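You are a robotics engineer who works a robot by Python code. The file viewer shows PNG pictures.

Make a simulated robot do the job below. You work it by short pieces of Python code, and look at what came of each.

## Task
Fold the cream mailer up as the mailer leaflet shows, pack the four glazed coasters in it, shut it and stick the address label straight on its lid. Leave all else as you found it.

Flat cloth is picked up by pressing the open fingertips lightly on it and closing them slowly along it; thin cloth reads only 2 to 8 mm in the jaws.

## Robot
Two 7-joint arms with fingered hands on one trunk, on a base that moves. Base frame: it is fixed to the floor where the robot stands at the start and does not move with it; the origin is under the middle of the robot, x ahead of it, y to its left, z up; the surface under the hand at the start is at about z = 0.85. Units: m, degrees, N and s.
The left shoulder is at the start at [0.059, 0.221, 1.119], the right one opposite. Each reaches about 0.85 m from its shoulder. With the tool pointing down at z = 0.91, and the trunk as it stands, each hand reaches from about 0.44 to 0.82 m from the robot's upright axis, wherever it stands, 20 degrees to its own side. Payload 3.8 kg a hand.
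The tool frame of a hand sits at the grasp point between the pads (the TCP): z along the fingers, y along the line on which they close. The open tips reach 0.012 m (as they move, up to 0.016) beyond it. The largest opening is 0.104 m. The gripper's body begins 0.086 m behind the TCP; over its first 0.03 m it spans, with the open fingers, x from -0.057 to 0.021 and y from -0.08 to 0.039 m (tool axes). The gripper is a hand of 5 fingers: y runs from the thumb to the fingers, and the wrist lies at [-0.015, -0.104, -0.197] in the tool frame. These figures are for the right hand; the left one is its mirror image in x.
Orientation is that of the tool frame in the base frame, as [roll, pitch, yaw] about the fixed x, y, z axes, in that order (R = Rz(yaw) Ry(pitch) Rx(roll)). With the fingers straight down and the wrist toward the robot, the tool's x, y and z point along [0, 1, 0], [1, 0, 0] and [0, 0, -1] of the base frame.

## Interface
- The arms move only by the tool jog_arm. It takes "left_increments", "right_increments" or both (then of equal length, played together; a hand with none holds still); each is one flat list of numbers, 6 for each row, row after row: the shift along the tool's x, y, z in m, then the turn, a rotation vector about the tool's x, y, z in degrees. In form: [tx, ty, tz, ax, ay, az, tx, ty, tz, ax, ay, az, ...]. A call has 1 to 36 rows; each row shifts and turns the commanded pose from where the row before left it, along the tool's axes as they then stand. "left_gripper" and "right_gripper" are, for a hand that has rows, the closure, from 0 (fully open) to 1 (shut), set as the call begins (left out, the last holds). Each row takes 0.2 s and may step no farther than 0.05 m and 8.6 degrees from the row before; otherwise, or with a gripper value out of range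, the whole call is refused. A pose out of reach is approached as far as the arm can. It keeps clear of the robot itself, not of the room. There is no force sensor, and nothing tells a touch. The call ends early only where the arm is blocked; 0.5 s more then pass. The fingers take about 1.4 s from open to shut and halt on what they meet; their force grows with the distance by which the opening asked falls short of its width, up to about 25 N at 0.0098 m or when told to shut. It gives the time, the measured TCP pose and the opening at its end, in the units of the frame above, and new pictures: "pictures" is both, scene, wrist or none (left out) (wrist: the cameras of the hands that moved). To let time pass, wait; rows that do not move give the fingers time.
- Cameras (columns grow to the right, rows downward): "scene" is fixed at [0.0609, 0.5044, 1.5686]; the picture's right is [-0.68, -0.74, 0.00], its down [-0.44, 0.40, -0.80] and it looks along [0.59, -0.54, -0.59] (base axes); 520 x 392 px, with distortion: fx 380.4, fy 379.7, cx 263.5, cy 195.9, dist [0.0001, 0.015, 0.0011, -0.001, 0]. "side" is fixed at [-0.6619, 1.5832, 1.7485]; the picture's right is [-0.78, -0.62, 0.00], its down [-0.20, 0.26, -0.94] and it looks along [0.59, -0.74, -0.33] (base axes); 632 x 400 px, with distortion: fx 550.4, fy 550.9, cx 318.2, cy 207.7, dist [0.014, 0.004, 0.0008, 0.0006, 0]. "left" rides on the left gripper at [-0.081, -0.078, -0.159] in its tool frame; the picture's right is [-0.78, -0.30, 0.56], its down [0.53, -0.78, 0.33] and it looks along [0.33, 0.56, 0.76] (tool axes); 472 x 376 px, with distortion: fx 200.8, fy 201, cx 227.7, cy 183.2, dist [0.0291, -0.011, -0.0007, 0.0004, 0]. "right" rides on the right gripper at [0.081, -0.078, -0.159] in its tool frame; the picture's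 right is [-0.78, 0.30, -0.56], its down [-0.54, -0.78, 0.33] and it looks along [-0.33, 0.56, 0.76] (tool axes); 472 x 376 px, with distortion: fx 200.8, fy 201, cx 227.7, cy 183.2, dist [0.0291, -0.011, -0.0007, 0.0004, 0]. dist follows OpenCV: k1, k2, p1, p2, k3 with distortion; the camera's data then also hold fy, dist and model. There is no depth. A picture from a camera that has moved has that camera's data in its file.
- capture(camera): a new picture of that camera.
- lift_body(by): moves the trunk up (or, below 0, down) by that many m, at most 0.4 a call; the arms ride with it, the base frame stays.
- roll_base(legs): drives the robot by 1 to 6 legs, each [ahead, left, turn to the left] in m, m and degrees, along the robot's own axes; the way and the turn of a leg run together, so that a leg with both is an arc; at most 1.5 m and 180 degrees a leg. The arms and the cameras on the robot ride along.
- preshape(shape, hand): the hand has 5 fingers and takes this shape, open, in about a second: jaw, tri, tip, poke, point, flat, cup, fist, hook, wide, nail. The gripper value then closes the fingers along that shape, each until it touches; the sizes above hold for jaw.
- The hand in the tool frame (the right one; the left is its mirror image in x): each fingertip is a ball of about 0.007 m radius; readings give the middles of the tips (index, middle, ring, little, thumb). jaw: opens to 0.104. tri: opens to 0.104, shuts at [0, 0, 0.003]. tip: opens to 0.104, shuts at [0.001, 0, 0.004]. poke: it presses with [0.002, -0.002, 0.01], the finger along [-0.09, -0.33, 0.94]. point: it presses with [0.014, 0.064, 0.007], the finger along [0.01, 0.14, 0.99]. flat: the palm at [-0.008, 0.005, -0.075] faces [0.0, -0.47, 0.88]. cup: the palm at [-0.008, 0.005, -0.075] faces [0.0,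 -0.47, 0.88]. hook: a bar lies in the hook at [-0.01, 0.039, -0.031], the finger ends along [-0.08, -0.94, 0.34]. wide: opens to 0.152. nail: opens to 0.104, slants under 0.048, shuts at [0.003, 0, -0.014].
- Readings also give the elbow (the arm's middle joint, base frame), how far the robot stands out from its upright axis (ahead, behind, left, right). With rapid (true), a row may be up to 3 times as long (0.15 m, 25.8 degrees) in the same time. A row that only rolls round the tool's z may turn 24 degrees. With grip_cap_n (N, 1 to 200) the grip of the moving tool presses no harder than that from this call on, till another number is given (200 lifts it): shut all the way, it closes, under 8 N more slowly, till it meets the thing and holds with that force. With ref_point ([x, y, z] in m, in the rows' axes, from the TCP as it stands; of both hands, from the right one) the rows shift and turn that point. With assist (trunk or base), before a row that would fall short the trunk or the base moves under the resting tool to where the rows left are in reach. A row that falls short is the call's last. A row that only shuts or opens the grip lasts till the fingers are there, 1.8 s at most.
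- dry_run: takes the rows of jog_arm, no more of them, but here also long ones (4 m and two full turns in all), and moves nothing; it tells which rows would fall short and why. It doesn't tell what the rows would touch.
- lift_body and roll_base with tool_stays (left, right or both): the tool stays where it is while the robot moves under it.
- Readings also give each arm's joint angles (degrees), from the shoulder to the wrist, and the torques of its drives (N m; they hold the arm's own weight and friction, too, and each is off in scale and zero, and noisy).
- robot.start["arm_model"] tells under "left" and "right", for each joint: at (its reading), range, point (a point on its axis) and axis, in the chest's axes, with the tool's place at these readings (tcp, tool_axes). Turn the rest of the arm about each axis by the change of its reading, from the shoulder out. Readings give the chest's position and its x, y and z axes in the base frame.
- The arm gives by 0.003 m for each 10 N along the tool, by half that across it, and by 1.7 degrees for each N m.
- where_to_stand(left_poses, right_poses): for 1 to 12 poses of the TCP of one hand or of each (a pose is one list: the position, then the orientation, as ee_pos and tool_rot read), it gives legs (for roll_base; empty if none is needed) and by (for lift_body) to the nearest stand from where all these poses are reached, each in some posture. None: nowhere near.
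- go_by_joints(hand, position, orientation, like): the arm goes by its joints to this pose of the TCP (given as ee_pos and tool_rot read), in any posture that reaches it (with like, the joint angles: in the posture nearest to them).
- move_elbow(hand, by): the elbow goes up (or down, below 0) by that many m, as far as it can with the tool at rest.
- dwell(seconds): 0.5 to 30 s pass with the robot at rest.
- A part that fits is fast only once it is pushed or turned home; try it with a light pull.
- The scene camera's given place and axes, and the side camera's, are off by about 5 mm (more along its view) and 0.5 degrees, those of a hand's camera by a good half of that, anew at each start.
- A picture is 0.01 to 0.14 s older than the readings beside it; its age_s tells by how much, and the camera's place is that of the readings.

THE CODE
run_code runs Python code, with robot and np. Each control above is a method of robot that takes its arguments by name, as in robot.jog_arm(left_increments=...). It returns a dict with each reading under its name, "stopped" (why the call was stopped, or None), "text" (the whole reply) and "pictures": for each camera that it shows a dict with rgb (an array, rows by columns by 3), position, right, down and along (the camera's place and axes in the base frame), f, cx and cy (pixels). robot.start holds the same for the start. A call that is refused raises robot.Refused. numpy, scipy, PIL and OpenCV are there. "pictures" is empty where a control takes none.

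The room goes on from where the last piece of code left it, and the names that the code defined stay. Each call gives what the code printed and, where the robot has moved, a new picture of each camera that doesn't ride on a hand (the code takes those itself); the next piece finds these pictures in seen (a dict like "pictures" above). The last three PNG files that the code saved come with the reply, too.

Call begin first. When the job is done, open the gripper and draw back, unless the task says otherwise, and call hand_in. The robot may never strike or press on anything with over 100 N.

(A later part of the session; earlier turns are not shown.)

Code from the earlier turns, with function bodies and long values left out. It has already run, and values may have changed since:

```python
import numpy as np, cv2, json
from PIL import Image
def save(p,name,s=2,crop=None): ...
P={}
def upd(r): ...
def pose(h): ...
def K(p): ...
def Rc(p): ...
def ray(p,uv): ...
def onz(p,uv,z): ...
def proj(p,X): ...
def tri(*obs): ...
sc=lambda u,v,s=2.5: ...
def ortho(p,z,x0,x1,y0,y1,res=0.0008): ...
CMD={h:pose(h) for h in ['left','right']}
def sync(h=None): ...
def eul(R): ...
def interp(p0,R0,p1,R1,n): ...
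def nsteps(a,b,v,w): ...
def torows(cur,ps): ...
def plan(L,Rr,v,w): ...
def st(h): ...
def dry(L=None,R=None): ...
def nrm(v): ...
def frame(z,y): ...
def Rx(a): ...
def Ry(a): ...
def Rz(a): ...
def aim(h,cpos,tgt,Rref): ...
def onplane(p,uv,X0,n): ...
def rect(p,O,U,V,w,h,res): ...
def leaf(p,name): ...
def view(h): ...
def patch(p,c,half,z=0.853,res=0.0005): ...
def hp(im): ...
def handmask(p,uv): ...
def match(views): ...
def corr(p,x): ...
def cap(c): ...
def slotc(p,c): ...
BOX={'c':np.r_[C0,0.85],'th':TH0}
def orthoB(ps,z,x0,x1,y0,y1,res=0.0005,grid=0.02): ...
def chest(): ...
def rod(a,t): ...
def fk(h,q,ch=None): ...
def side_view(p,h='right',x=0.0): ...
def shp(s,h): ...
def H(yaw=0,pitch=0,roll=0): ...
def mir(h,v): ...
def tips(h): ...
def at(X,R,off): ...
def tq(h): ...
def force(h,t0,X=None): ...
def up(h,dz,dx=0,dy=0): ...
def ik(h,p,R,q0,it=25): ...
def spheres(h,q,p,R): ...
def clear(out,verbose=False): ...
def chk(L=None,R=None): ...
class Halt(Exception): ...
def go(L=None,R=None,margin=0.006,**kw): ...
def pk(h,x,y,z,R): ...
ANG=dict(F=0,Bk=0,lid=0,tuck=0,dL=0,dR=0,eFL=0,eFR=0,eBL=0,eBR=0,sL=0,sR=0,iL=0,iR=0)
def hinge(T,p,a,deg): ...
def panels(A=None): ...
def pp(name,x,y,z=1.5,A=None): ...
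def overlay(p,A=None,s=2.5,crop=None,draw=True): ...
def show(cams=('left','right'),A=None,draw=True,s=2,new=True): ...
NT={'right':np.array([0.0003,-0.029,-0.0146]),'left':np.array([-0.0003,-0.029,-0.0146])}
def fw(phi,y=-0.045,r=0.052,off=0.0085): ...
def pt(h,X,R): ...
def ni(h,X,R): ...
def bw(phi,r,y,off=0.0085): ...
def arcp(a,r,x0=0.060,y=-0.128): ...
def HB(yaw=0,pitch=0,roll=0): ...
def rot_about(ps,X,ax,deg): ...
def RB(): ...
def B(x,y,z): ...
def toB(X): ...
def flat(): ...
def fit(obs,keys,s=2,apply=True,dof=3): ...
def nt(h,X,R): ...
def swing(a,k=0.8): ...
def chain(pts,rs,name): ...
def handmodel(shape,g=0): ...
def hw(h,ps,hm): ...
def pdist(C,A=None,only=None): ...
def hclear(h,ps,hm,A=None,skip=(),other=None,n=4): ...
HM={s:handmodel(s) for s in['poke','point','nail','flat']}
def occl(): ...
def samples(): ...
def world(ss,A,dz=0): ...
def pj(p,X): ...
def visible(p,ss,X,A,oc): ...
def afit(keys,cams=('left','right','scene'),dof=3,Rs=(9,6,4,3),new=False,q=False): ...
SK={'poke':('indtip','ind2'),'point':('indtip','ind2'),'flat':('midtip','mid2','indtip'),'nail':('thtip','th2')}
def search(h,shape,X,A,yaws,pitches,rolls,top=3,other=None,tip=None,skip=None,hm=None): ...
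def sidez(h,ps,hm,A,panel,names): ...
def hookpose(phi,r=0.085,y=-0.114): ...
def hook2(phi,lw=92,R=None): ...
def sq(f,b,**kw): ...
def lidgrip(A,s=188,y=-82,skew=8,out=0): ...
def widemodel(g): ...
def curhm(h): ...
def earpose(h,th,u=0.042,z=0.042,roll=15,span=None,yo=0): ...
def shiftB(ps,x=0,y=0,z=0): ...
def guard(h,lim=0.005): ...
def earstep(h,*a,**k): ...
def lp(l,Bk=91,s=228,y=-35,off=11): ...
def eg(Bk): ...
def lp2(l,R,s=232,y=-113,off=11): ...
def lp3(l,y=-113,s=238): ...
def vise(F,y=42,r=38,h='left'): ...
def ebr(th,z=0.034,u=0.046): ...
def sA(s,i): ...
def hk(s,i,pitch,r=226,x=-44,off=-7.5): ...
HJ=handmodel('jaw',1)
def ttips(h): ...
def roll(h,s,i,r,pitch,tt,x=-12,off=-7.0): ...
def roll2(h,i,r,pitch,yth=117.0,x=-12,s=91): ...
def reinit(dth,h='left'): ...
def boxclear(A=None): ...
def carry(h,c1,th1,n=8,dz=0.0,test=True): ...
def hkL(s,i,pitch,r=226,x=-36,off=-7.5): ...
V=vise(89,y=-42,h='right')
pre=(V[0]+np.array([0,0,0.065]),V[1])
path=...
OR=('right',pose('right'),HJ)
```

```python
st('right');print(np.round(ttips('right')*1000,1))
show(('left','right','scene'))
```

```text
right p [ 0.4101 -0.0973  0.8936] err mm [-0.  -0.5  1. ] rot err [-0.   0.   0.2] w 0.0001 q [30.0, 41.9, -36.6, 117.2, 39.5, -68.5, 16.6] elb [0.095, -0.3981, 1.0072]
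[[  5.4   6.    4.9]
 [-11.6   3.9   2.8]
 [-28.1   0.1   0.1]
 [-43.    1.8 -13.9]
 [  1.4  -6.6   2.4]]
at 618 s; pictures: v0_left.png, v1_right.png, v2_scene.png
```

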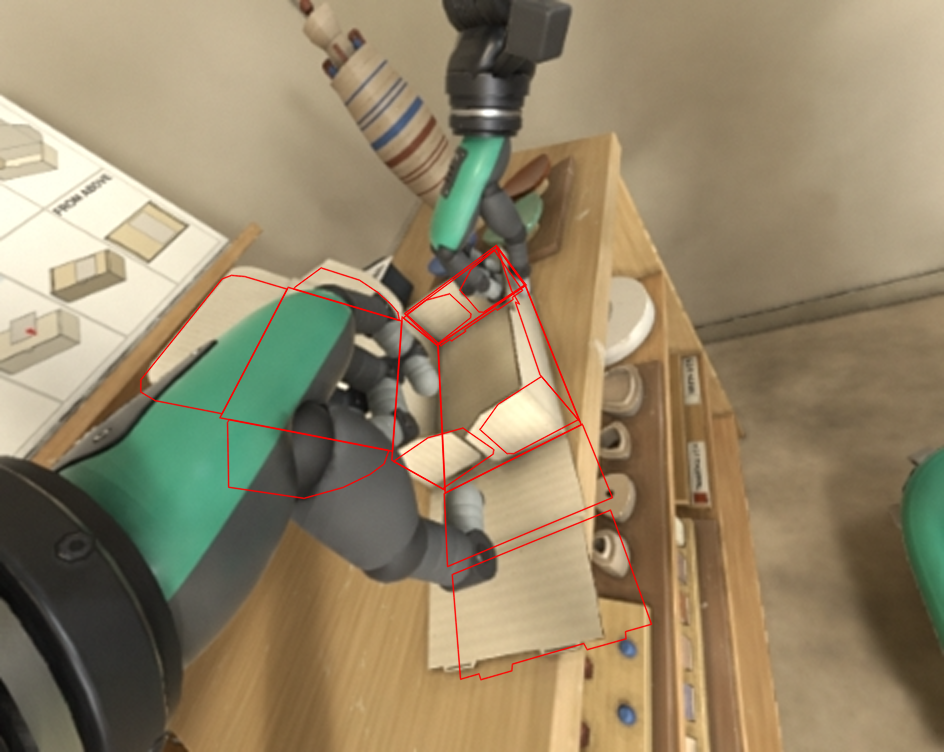

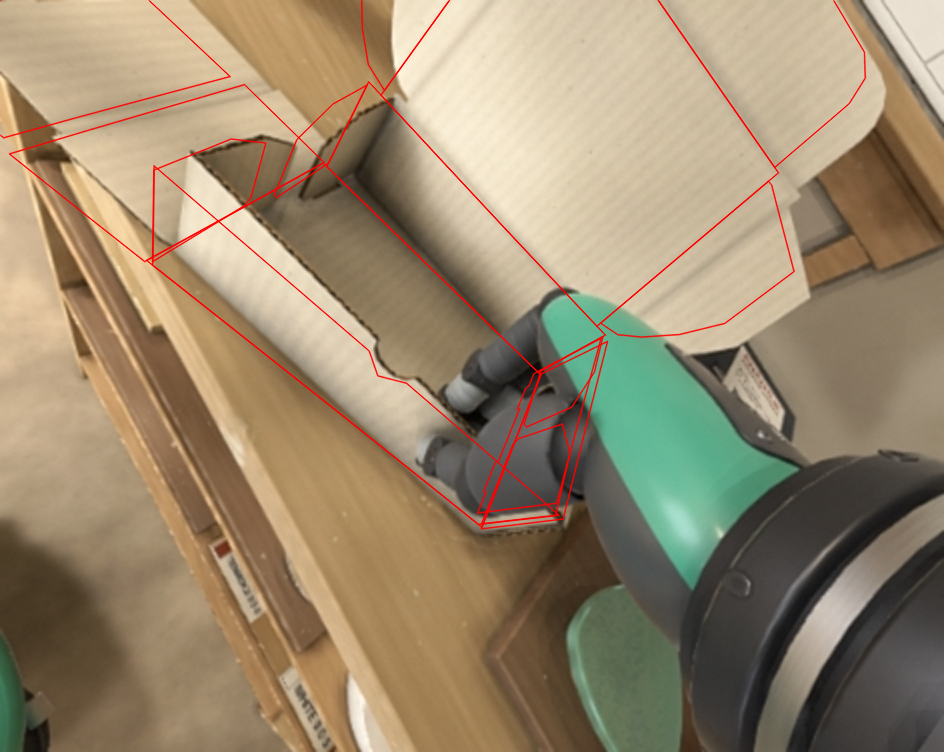

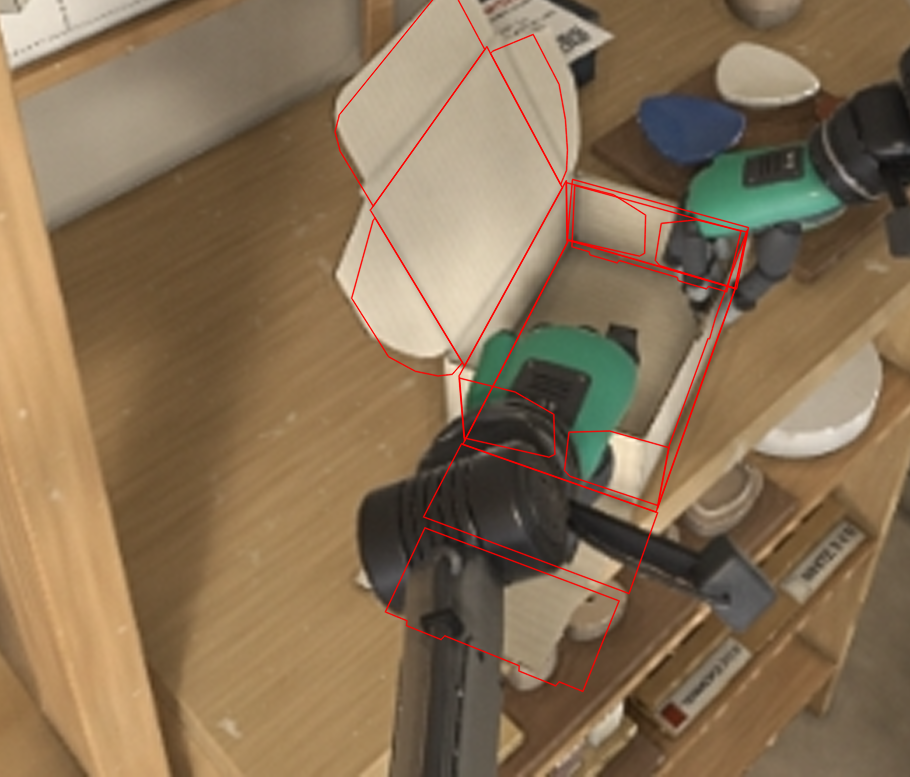

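```python
reinit(-6,'right')
afit(['F','Bk','eFL','eBL','sL'],('left','right','scene'),new=False)
p,R=CMD['right'];go(R=(p+np.array([0.002,0,0]),Rz(9)@R),v=0.02,w=2)
upd(robot.dwell(seconds=1.5))
reinit(9,'right')
afit(['F','Bk','eFL','eBL','sL'],('left','right','scene'),new=True)
show(('left','right'),new=False)
print(np.round(B(-0.042,0.226,0),3),np.round(B(-0.066,0.108,0),3),boxclear())
```

```text
c [ 0.4543 -0.037   0.85  ] th 18.4  {'F': 89.0, 'Bk': 85.5, 'eFL': 88.6, 'eBL': 94.6, 'sL': -0.0} n [140, 95, 119] med 0.34
right p [ 0.4117 -0.0981  0.8938] err mm [-0.4 -1.3  1.2] rot err [ 0.1 -0.4 -0.2] w 0.0001 q [31.7, 43.1, -36.8, 114.3, 48.1, -65.5, 5.5] elb [0.101, -0.4049, 1.0153]
c [ 0.4428 -0.0285  0.85  ] th 29.7  {'F': 89.1, 'Bk': 85.7, 'eFL': 88.7, 'eBL': 94.8, 'sL': 0.4} n [129, 92, 135] med 0.31
[0.294 0.147 0.85 ] [0.332 0.033 0.85 ] [(49, 'sR', 'coasters'), (50, 'floor', 'coasters'), (52, 'F', 'coasters')]
at 621 s; pictures: scene, side, v0_left.png, v1_right.png
```

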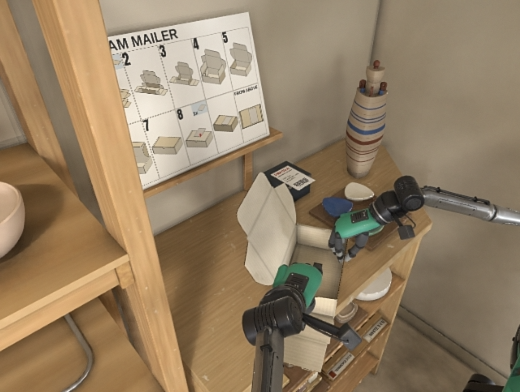

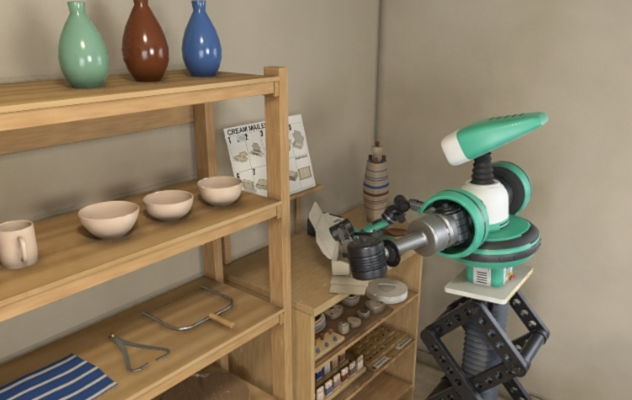

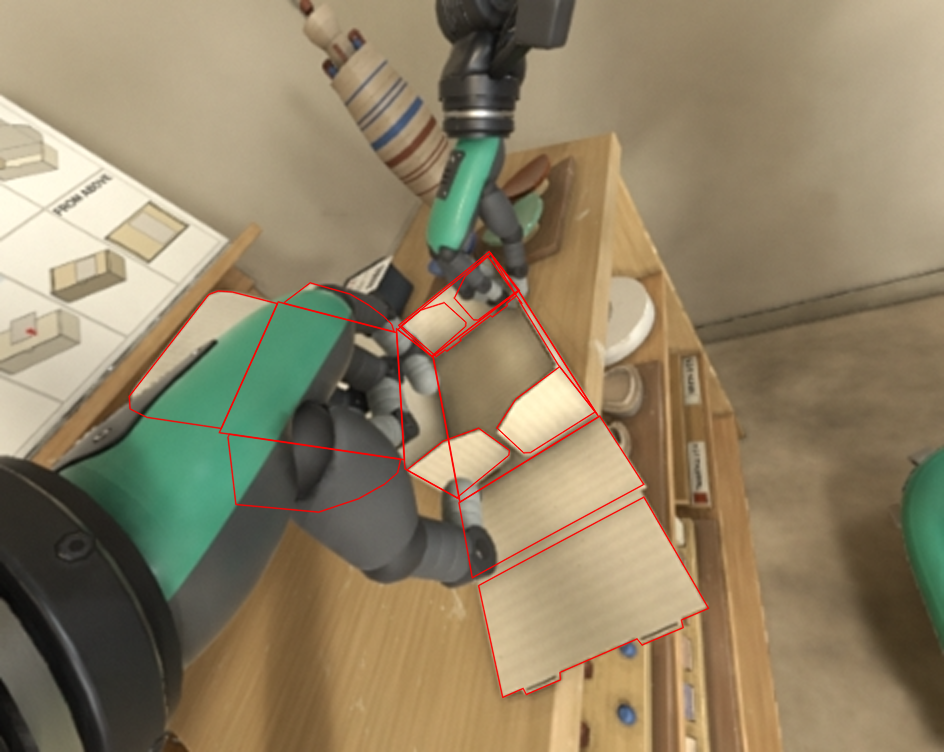

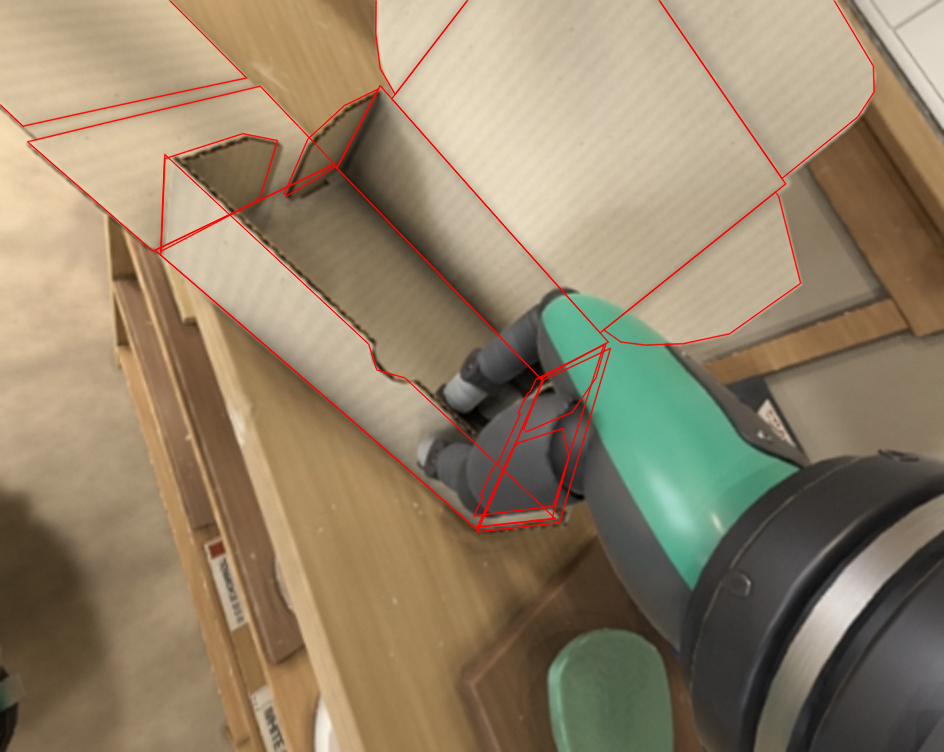

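```python
XL=-26
go(L=[hkL(0,0,32,r=265,x=XL,off=60),hkL(0,0,32,r=265,x=XL,off=25)],v=0.04,w=6)
afit(['F','Bk','sL'],('left','right','scene'),new=True)
OR=('right',pose('right'),HJ)
for r,off in[(262,-10),(228,-10)]:
    ps=hkL(0,0,32,r=r,x=XL,off=off);print(r,off,np.round(ps[0],3),hclear('left',ps,HM['nail'],dict(sL=0,iL=0),(),OR,4))
show(('left',),new=False)
```

```text
left p [0.3066 0.1621 0.8781] err mm [1.3 1.1 0.1] rot err [ 0.2  0.5 -0.3] w 0.043 q [38.6, 81.0, -70.3, 119.0, 165.2, -19.1, -109.4] elb [-0.0082, 0.5056, 1.1512]
c [ 0.4424 -0.0281  0.85  ] th 30.7  {'F': 89.0, 'Bk': 85.7, 'sL': 0.2} n [123, 90, 180] med 0.30
262 -10 [0.303 0.156 0.843] [(9.7, 'iL', 'mid2'), (24.9, 'table', 'lit2'), (34.9, 'sL', 'ind2'), (86.5, 'eFL', 'ind1')]
228 -10 [0.32  0.127 0.843] [(2.5, 'iL', 'thtip'), (11.9, 'sL', 'indtip'), (17.9, 'table', 'ring2'), (52.5, 'eFL', 'ind1')]
at 622 s; pictures: scene, side, v0_left.png
```

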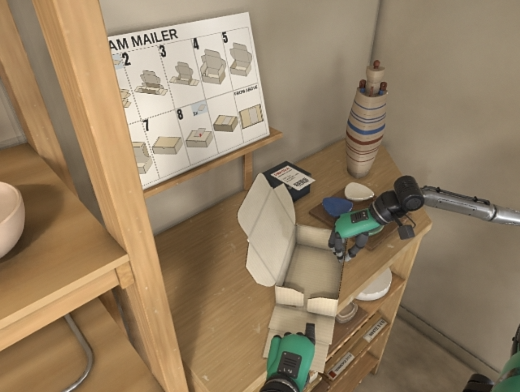

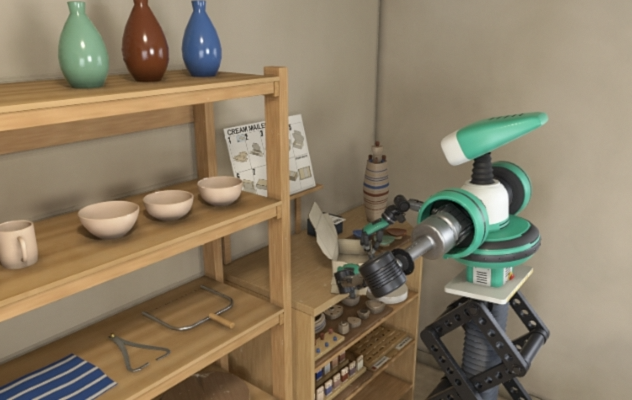

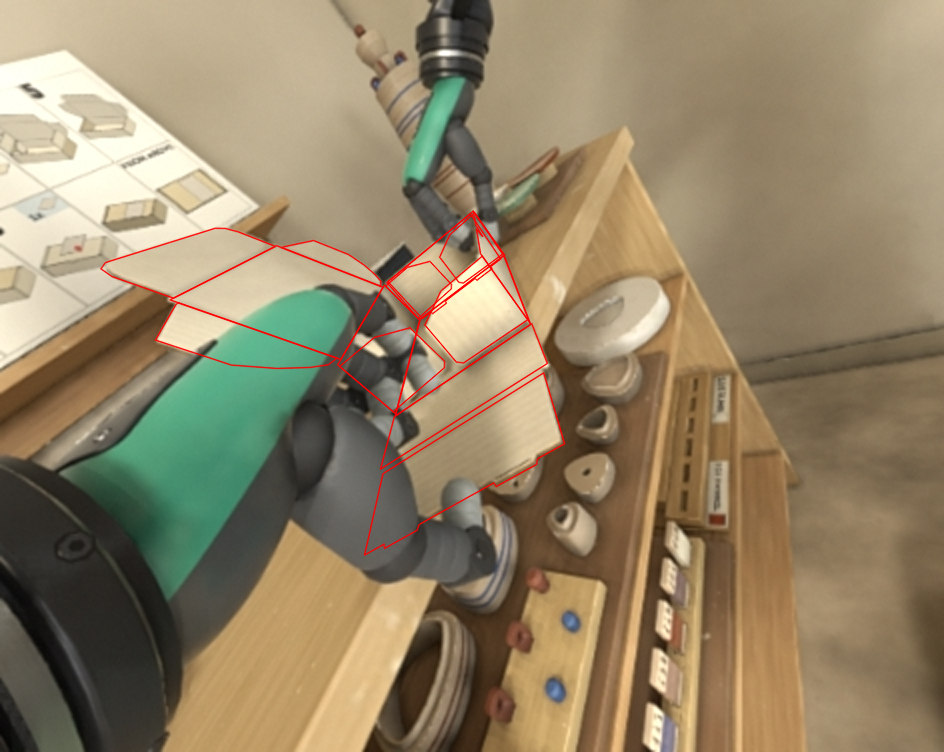

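```python
upd(robot.move_elbow(hand='left',by=-0.15));st('left')
XL=-16
for r,off in[(262,-10),(228,-10)]:
    ps=hkL(0,0,32,r=r,x=XL,off=off);print(r,off,np.round(ps[0],3),hclear('left',ps,HM['nail'],dict(sL=0,iL=0),(),OR,4))
go(L=[hkL(0,0,32,r=262,x=XL,off=-10),hkL(0,0,32,r=228,x=XL,off=-10)],v=0.025,w=6);guard('left')
go(L=[hkL(s,i,p,r=226,x=XL) for s,i,p in[(3,2,32),(12,9,32),(25,15,32),(45,17,30)]],v=0.025,w=6)
ANG.update(sL=45,iL=17)
afit(['F','Bk','sL','iL'],('left','right','scene'),new=True)
show(('left','right','scene'),new=False)
```

```text
left p [0.3051 0.1613 0.8793] err mm [-0.2  0.3  1.3] rot err [ 0.1  0.5 -0.2] w 0.043 q [-13.7, 45.2, -0.9, 119.2, 99.8, -47.4, -64.8] elb [-0.0925, 0.4246, 1.0018]
262 -10 [0.312 0.161 0.843] [(9.7, 'iL', 'mid2'), (20.9, 'table', 'lit2'), (34.9, 'sL', 'ind2'), (86.3, 'eFL', 'ind1')]
228 -10 [0.329 0.132 0.843] [(2.5, 'iL', 'thtip'), (11.9, 'sL', 'indtip'), (14.4, 'table', 'indtip'), (52.3, 'eFL', 'ind1')]
left p [0.3289 0.1326 0.8448] err mm [-0.1  0.5  1.8] rot err [ 0.   0.6 -0.1] w 0.043 q [-6.2, 40.0, -10.5, 112.7, 93.7, -44.5, -64.8] elb [-0.07, 0.4006, 0.9768]
left p [0.3506 0.0961 0.941 ] err mm [ 0.6 -0.7 -0.8] rot err [-0.1  0.4 -0.1] w 0.044 q [7.3, 43.6, -15.1, 122.6, 80.6, -47.8, -37.4] elb [-0.0148, 0.4147, 0.9886]
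c [ 0.4407 -0.0248  0.85  ] th 34.5  {'F': 85.9, 'Bk': 87.6, 'sL': 44.9, 'iL': 18.0} n [86, 73, 134] med 0.74
at 628 s; pictures: scene, side, v0_left.png, v1_right.png, v2_scene.png
```

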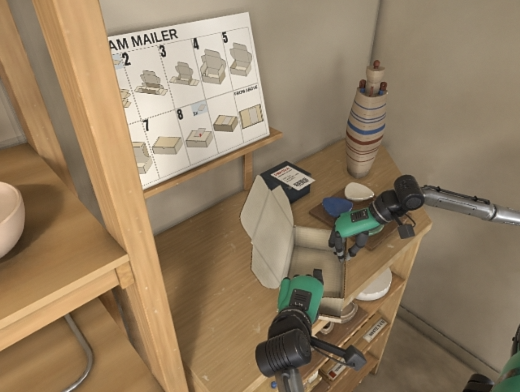

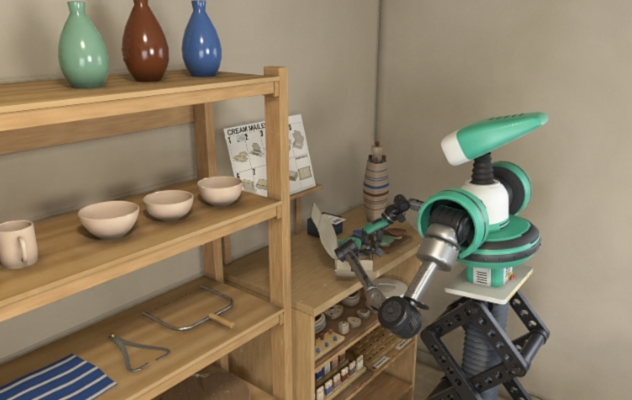

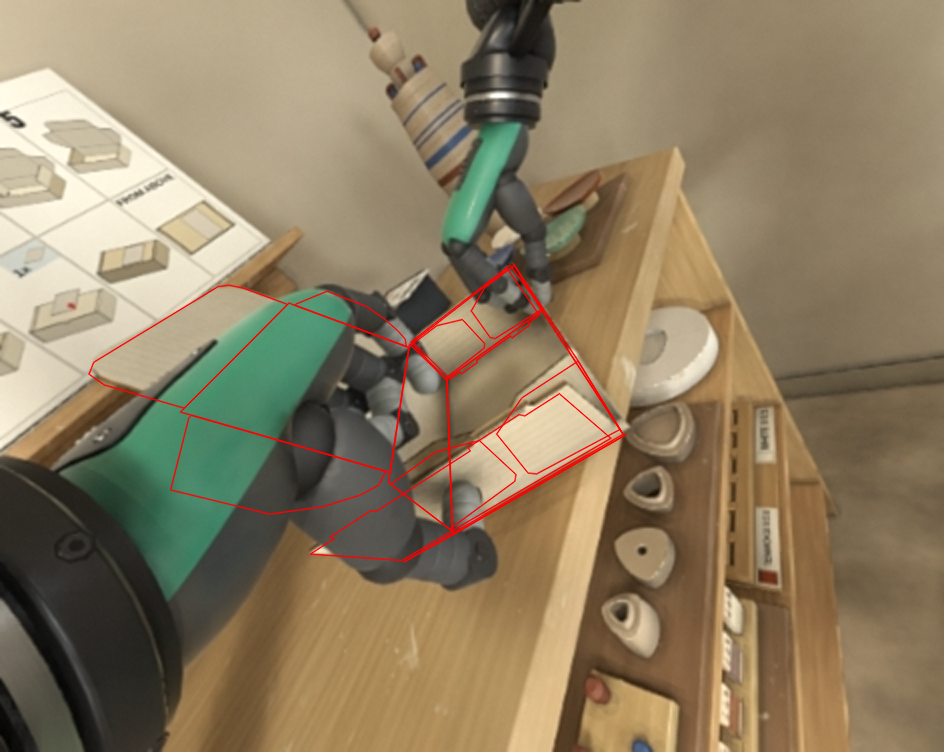

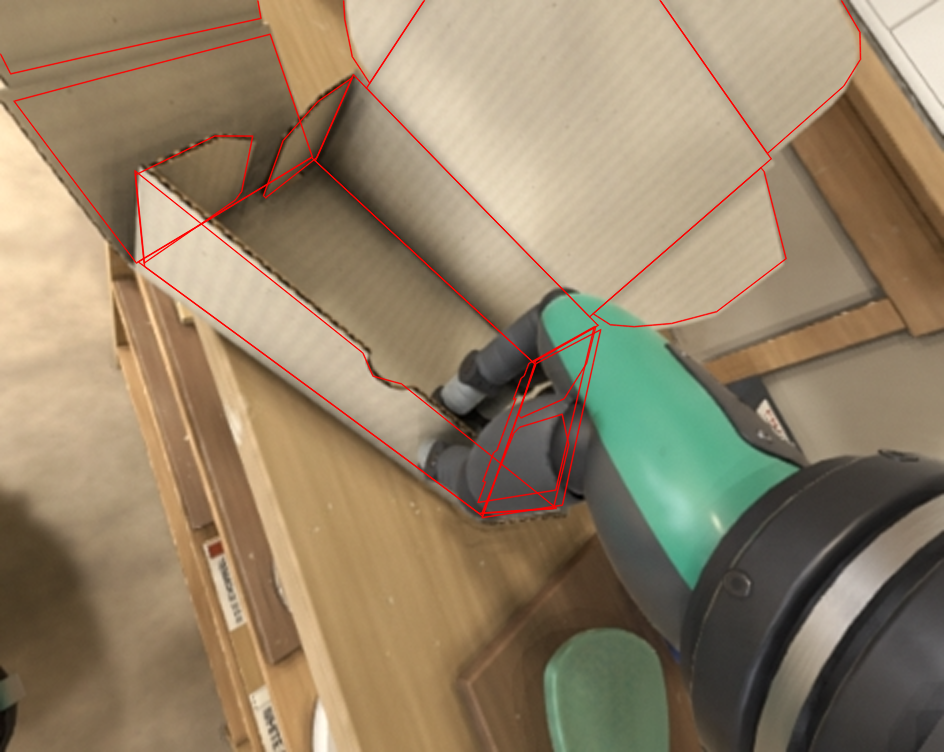

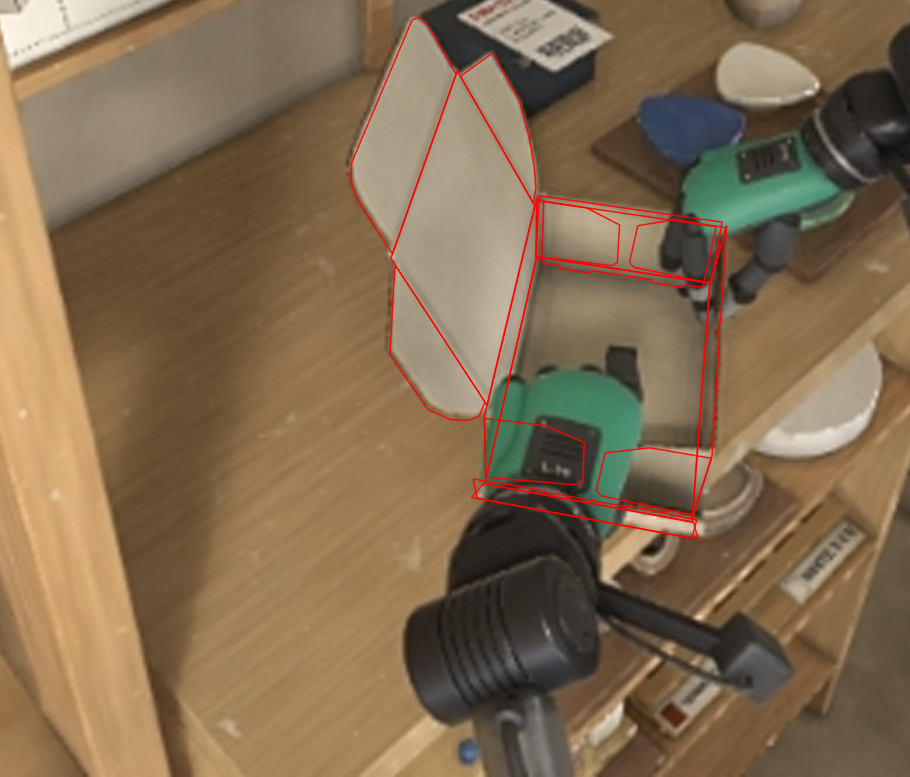

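```python
ANG.update(F=89,Bk=85.7)
afit(['sL','iL'],('left','right','scene'),dof=6)
print(toB(tips('left')[4]))
c_,t_=BOX['c'].copy(),BOX['tilt'].copy();flat();print(BOX)
XL=-8
go(L=[hkL(s,i,p,r=225,x=XL) for s,i,p in[(52,17,29),(65,17,27),(77,17,24),(88,17,22)]],v=0.02,w=5)
ANG.update(sL=88,iL=17)
afit(['sL','iL'],('left','right','scene'),new=True,dof=6)
show(('left','right','scene'),new=False)
```

```text
c [ 0.4378 -0.0268  0.852 ] th 34.8 [ 1.3089 -0.4461] {'sL': 43.9, 'iL': 13.8} n [102, 78, 138] med 0.48
[0.0002 0.1862 0.0825]
{'c': array([ 0.4378, -0.0268,  0.85  ]), 'th': 34.845294070280914, 'tilt': array([0., 0.])}
left p [0.3897 0.0281 0.9655] err mm [ 0.2 -0.9 -0.9] rot err [-0.3  0.6 -0.2] w 0.0436 q [27.5, 31.8, -29.7, 118.5, 57.2, -59.7, -13.4] elb [0.0674, 0.3641, 0.9784]
c [ 0.4373 -0.0274  0.8502] th 35.7 [-0.0832 -0.1364] {'sL': 88.2, 'iL': 19.6} n [98, 85, 71] med 0.30
at 630 s; pictures: scene, side, v0_left.png, v1_right.png, v2_scene.png
```

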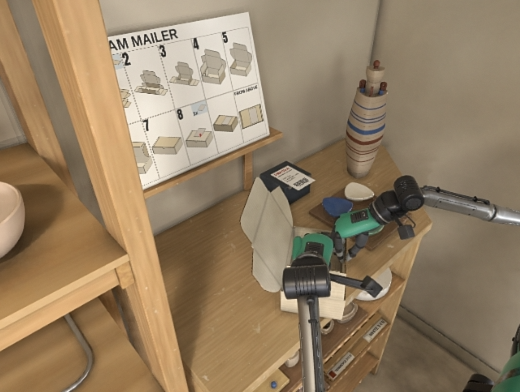

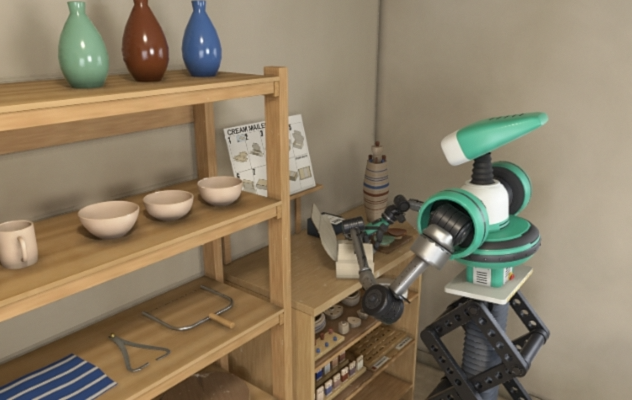

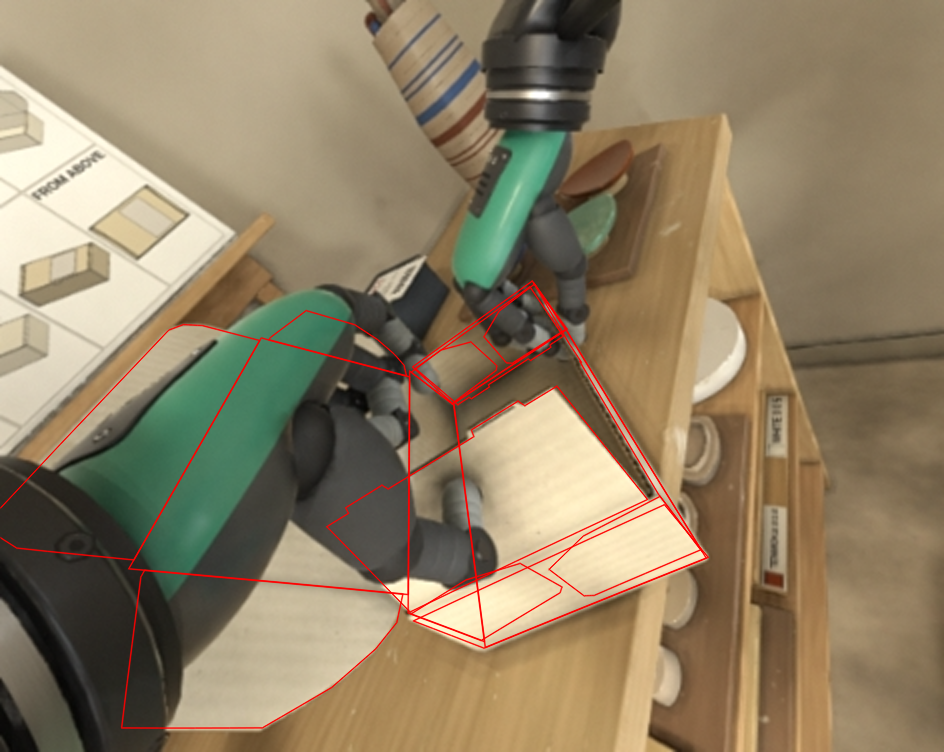

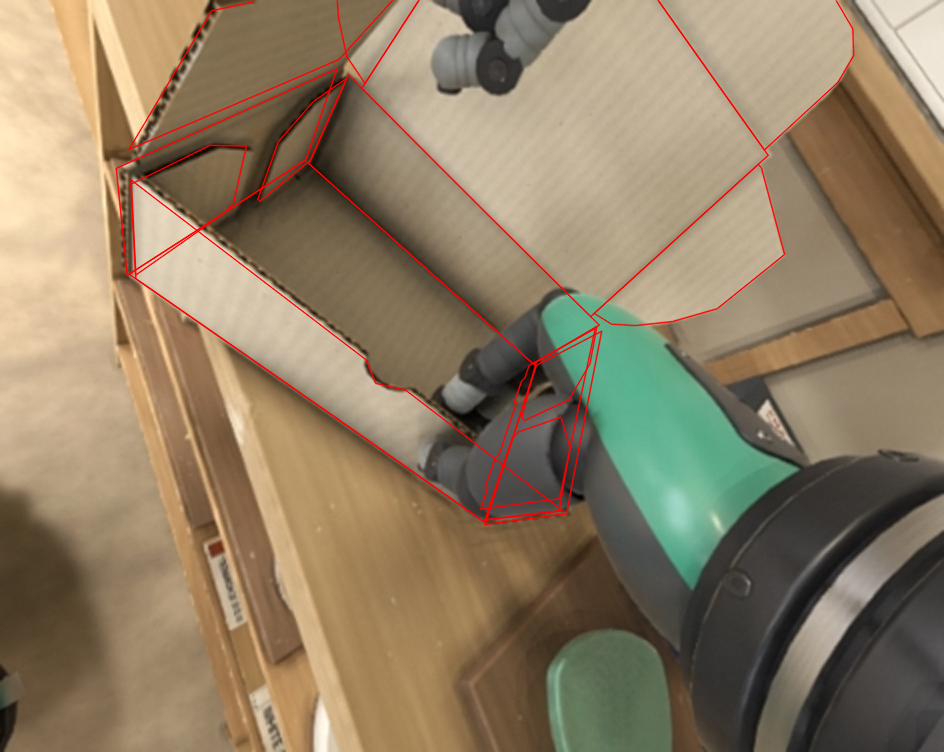

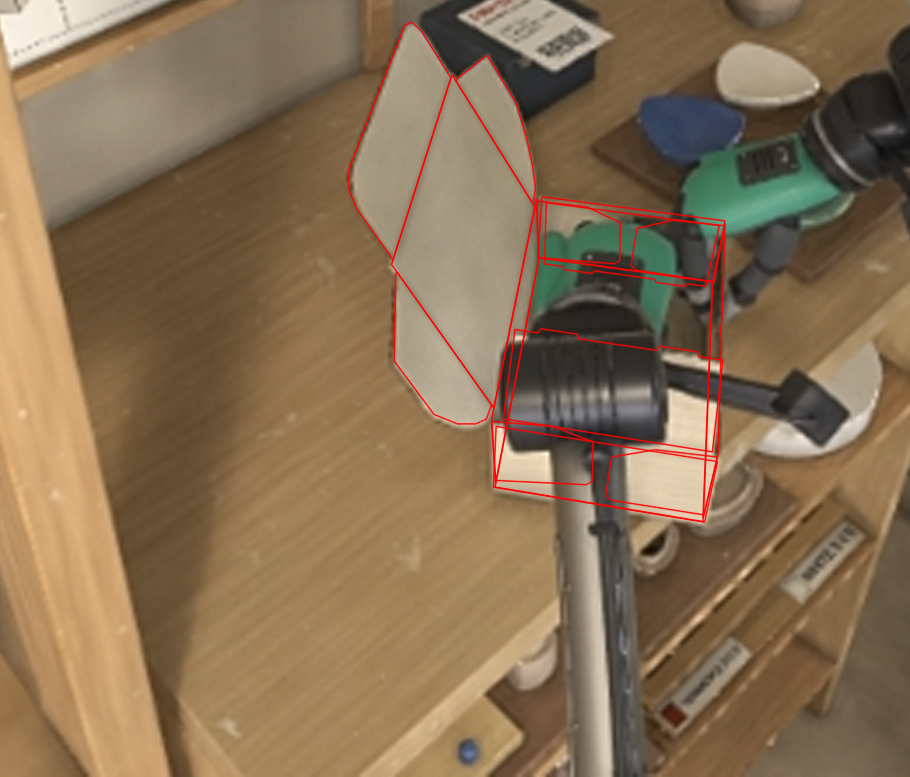

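```python
flat();OR=('right',pose('right'),HJ)
seq=[(90,25,22),(90,35,22),(90,50,22),(90,60,25),(91,70,26),(91,80,26)]
for s,i,p in seq[2:]:
    print(s,i,hclear('left',hkL(s,i,p,r=223,x=XL),HM['nail'],dict(sL=s,iL=i),SK['nail'],OR,3))
go(L=[hkL(s,i,p,r=223,x=XL) for s,i,p in seq],v=0.02,w=5)
upd(robot.dwell(seconds=5))
ANG.update(sL=91,iL=78)
afit(['sL','iL'],('left','right','scene'),new=True)
Image.fromarray(overlay(P['right'],None,2,None,True)).save('a.png')
go(L=[hkL(s,i,26,r=222,x=XL) for s,i in[(90,70),(85,55),(75,45),(62,35),(55,28)]],v=0.03,w=6)
go(L=(CMD['left'][0]+RB()@np.array([0,0.012,0.03]),CMD['left'][1]))
shp('jaw','left');go(gl=0.5,cap=15)
ANG.update(sL=67,iL=57)
afit(['sL','iL'],('left','right','scene'),new=True)
show(('left','right'),new=False)
```

```text
90 50 [(14.5, 'iL', 'mid2'), (33.4, 'other ind0', 'ind2'), (37.0, 'sL', 'th1')]
90 60 [(12.1, 'iL', 'th1'), (29.0, 'other ind0', 'ind2'), (31.2, 'sL', 'th1')]
91 70 [(7.6, 'iL', 'th1'), (23.2, 'other ind0', 'ind2'), (26.1, 'sL', 'th1')]
91 80 [(3.4, 'iL', 'th1'), (19.0, 'other ind0', 'ind1'), (22.1, 'sL', 'th1')]
left p [ 0.4162 -0.0098  0.9338] err mm [ 0.5  0.9 -0.8] rot err [0.1 0.5 0.1] w 0.0429 q [27.3, 25.4, -34.3, 110.5, 51.9, -51.4, -16.1] elb [0.072, 0.3318, 0.9641]
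c [ 0.4385 -0.0277  0.85  ] th 33.8  {'sL': 91.7, 'iL': 77.5} n [77, 65, 75] med 0.42
left p [0.3606 0.0752 0.9527] err mm [-0.2  0.7  0.8] rot err [-0.   0.4 -0.2] w 0.0433 q [15.4, 42.4, -21.9, 124.1, 68.2, -50.7, -22.4] elb [0.0124, 0.4124, 0.9882]
left p [0.3551 0.0842 0.9813] err mm [ 1.  -0.2 -0.6] rot err [ 0.1  0.4 -0.2] w 0.0433 q [16.7, 44.8, -19.0, 127.2, 70.7, -53.4, -19.4] elb [0.0164, 0.42, 1.0034]
left p [0.3551 0.0842 0.9811] err mm [ 1.  -0.2 -0.8] rot err [ 0.1  0.4 -0.2] w 0.0517 q [16.7, 44.8, -19.0, 127.1, 70.7, -53.4, -19.5] elb [0.0146, 0.4204, 1.0012]
c [ 0.4391 -0.0281  0.85  ] th 33.7  {'sL': 61.4, 'iL': 66.7} n [75, 93, 122] med 0.52
at 641 s; pictures: scene, side, a.png, v0_left.png, v1_right.png
```

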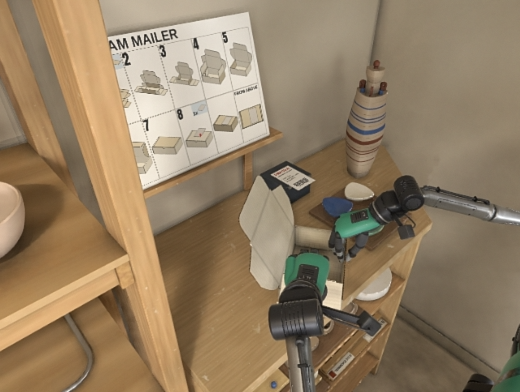

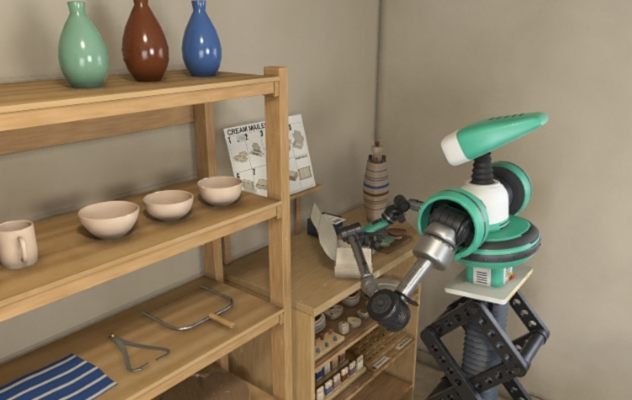

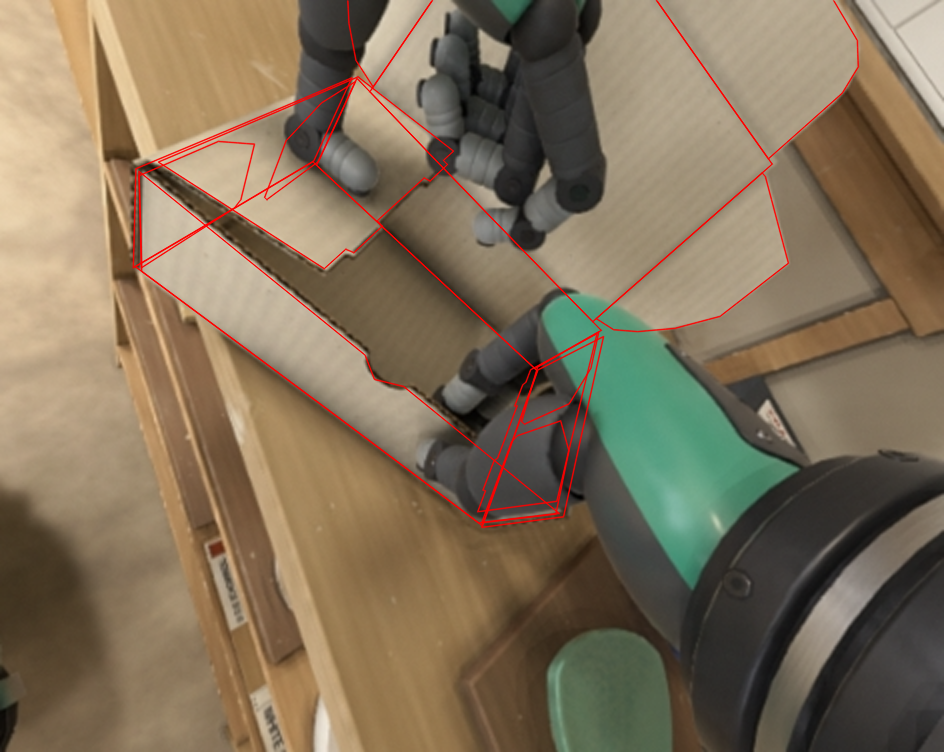

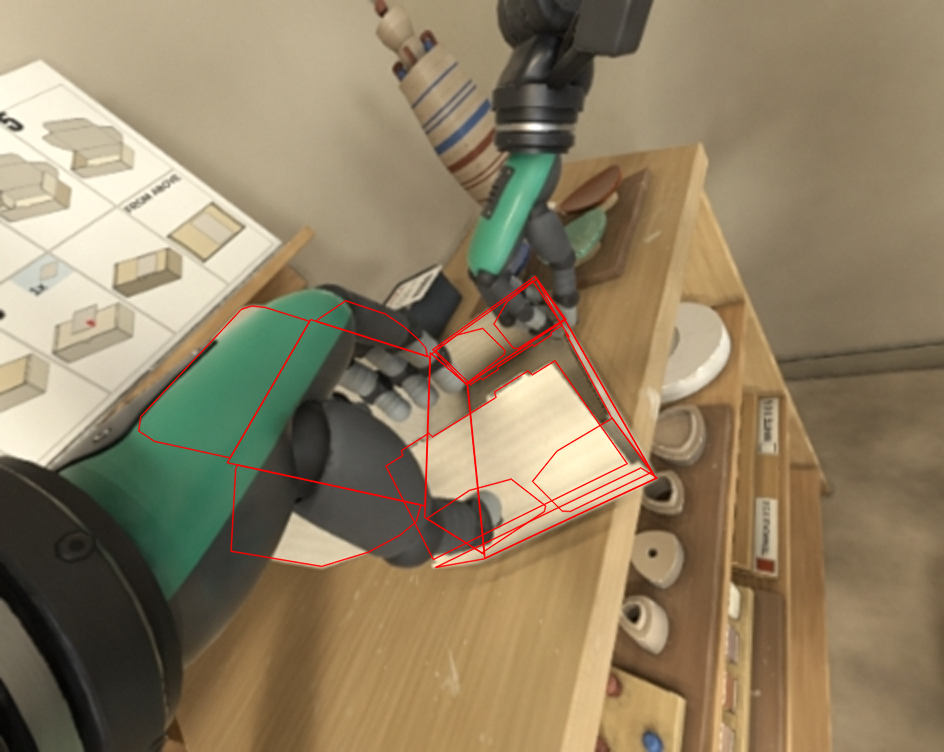

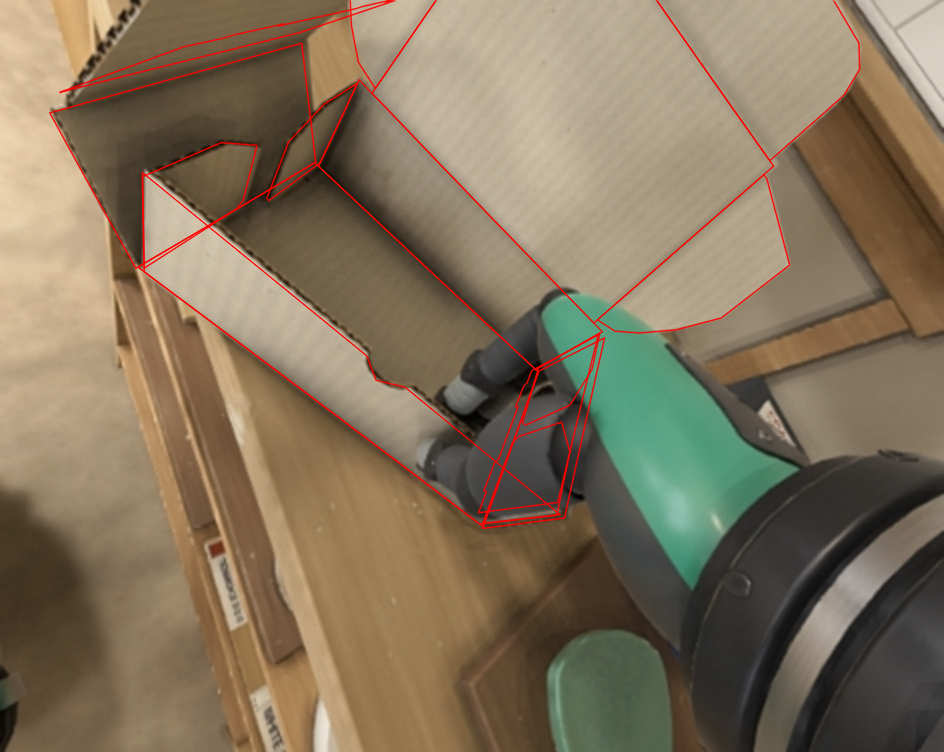

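```python
TT=ttips('left');ANG.update(sL=61,iL=58)
go(L=[roll('left',61,56,43,25,TT,off=-35)[0],roll('left',61,56,43,25,TT,off=-20)[0]],v=0.03)
go(L=[roll('left',*a,TT)[0] for a in [(61,57,43,25),(80,60,44,25),(90,62,45,25),(90,75,45,25),(90,90,45,22),(90,103,45,19)]],v=0.015,w=5)
ANG.update(sL=91,iL=100)
afit(['sL','iL'],('left','right','scene'),new=True)
show(('left','right'),new=False)
```

```text
left p [0.3356 0.107  0.9503] err mm [0.8 0.2 0.5] rot err [-0.   0.6  0. ] w 0.0519 q [7.2, 49.1, -14.9, 128.3, 74.3, -48.8, -25.3] elb [-0.0201, 0.4345, 1.0102]
left p [0.3803 0.0399 0.9082] err mm [ 1.2 -0.3 -0.4] rot err [-0.1  0.3 -0.1] w 0.052 q [23.1, 34.6, -32.0, 115.8, 57.6, -55.1, -18.6] elb [0.0483, 0.3749, 0.9753]
c [ 0.4406 -0.0285  0.85  ] th 32.7  {'sL': 89.9, 'iL': 103.2} n [74, 62, 114] med 0.35
at 645 s; pictures: scene, side, v0_left.png, v1_right.png
```

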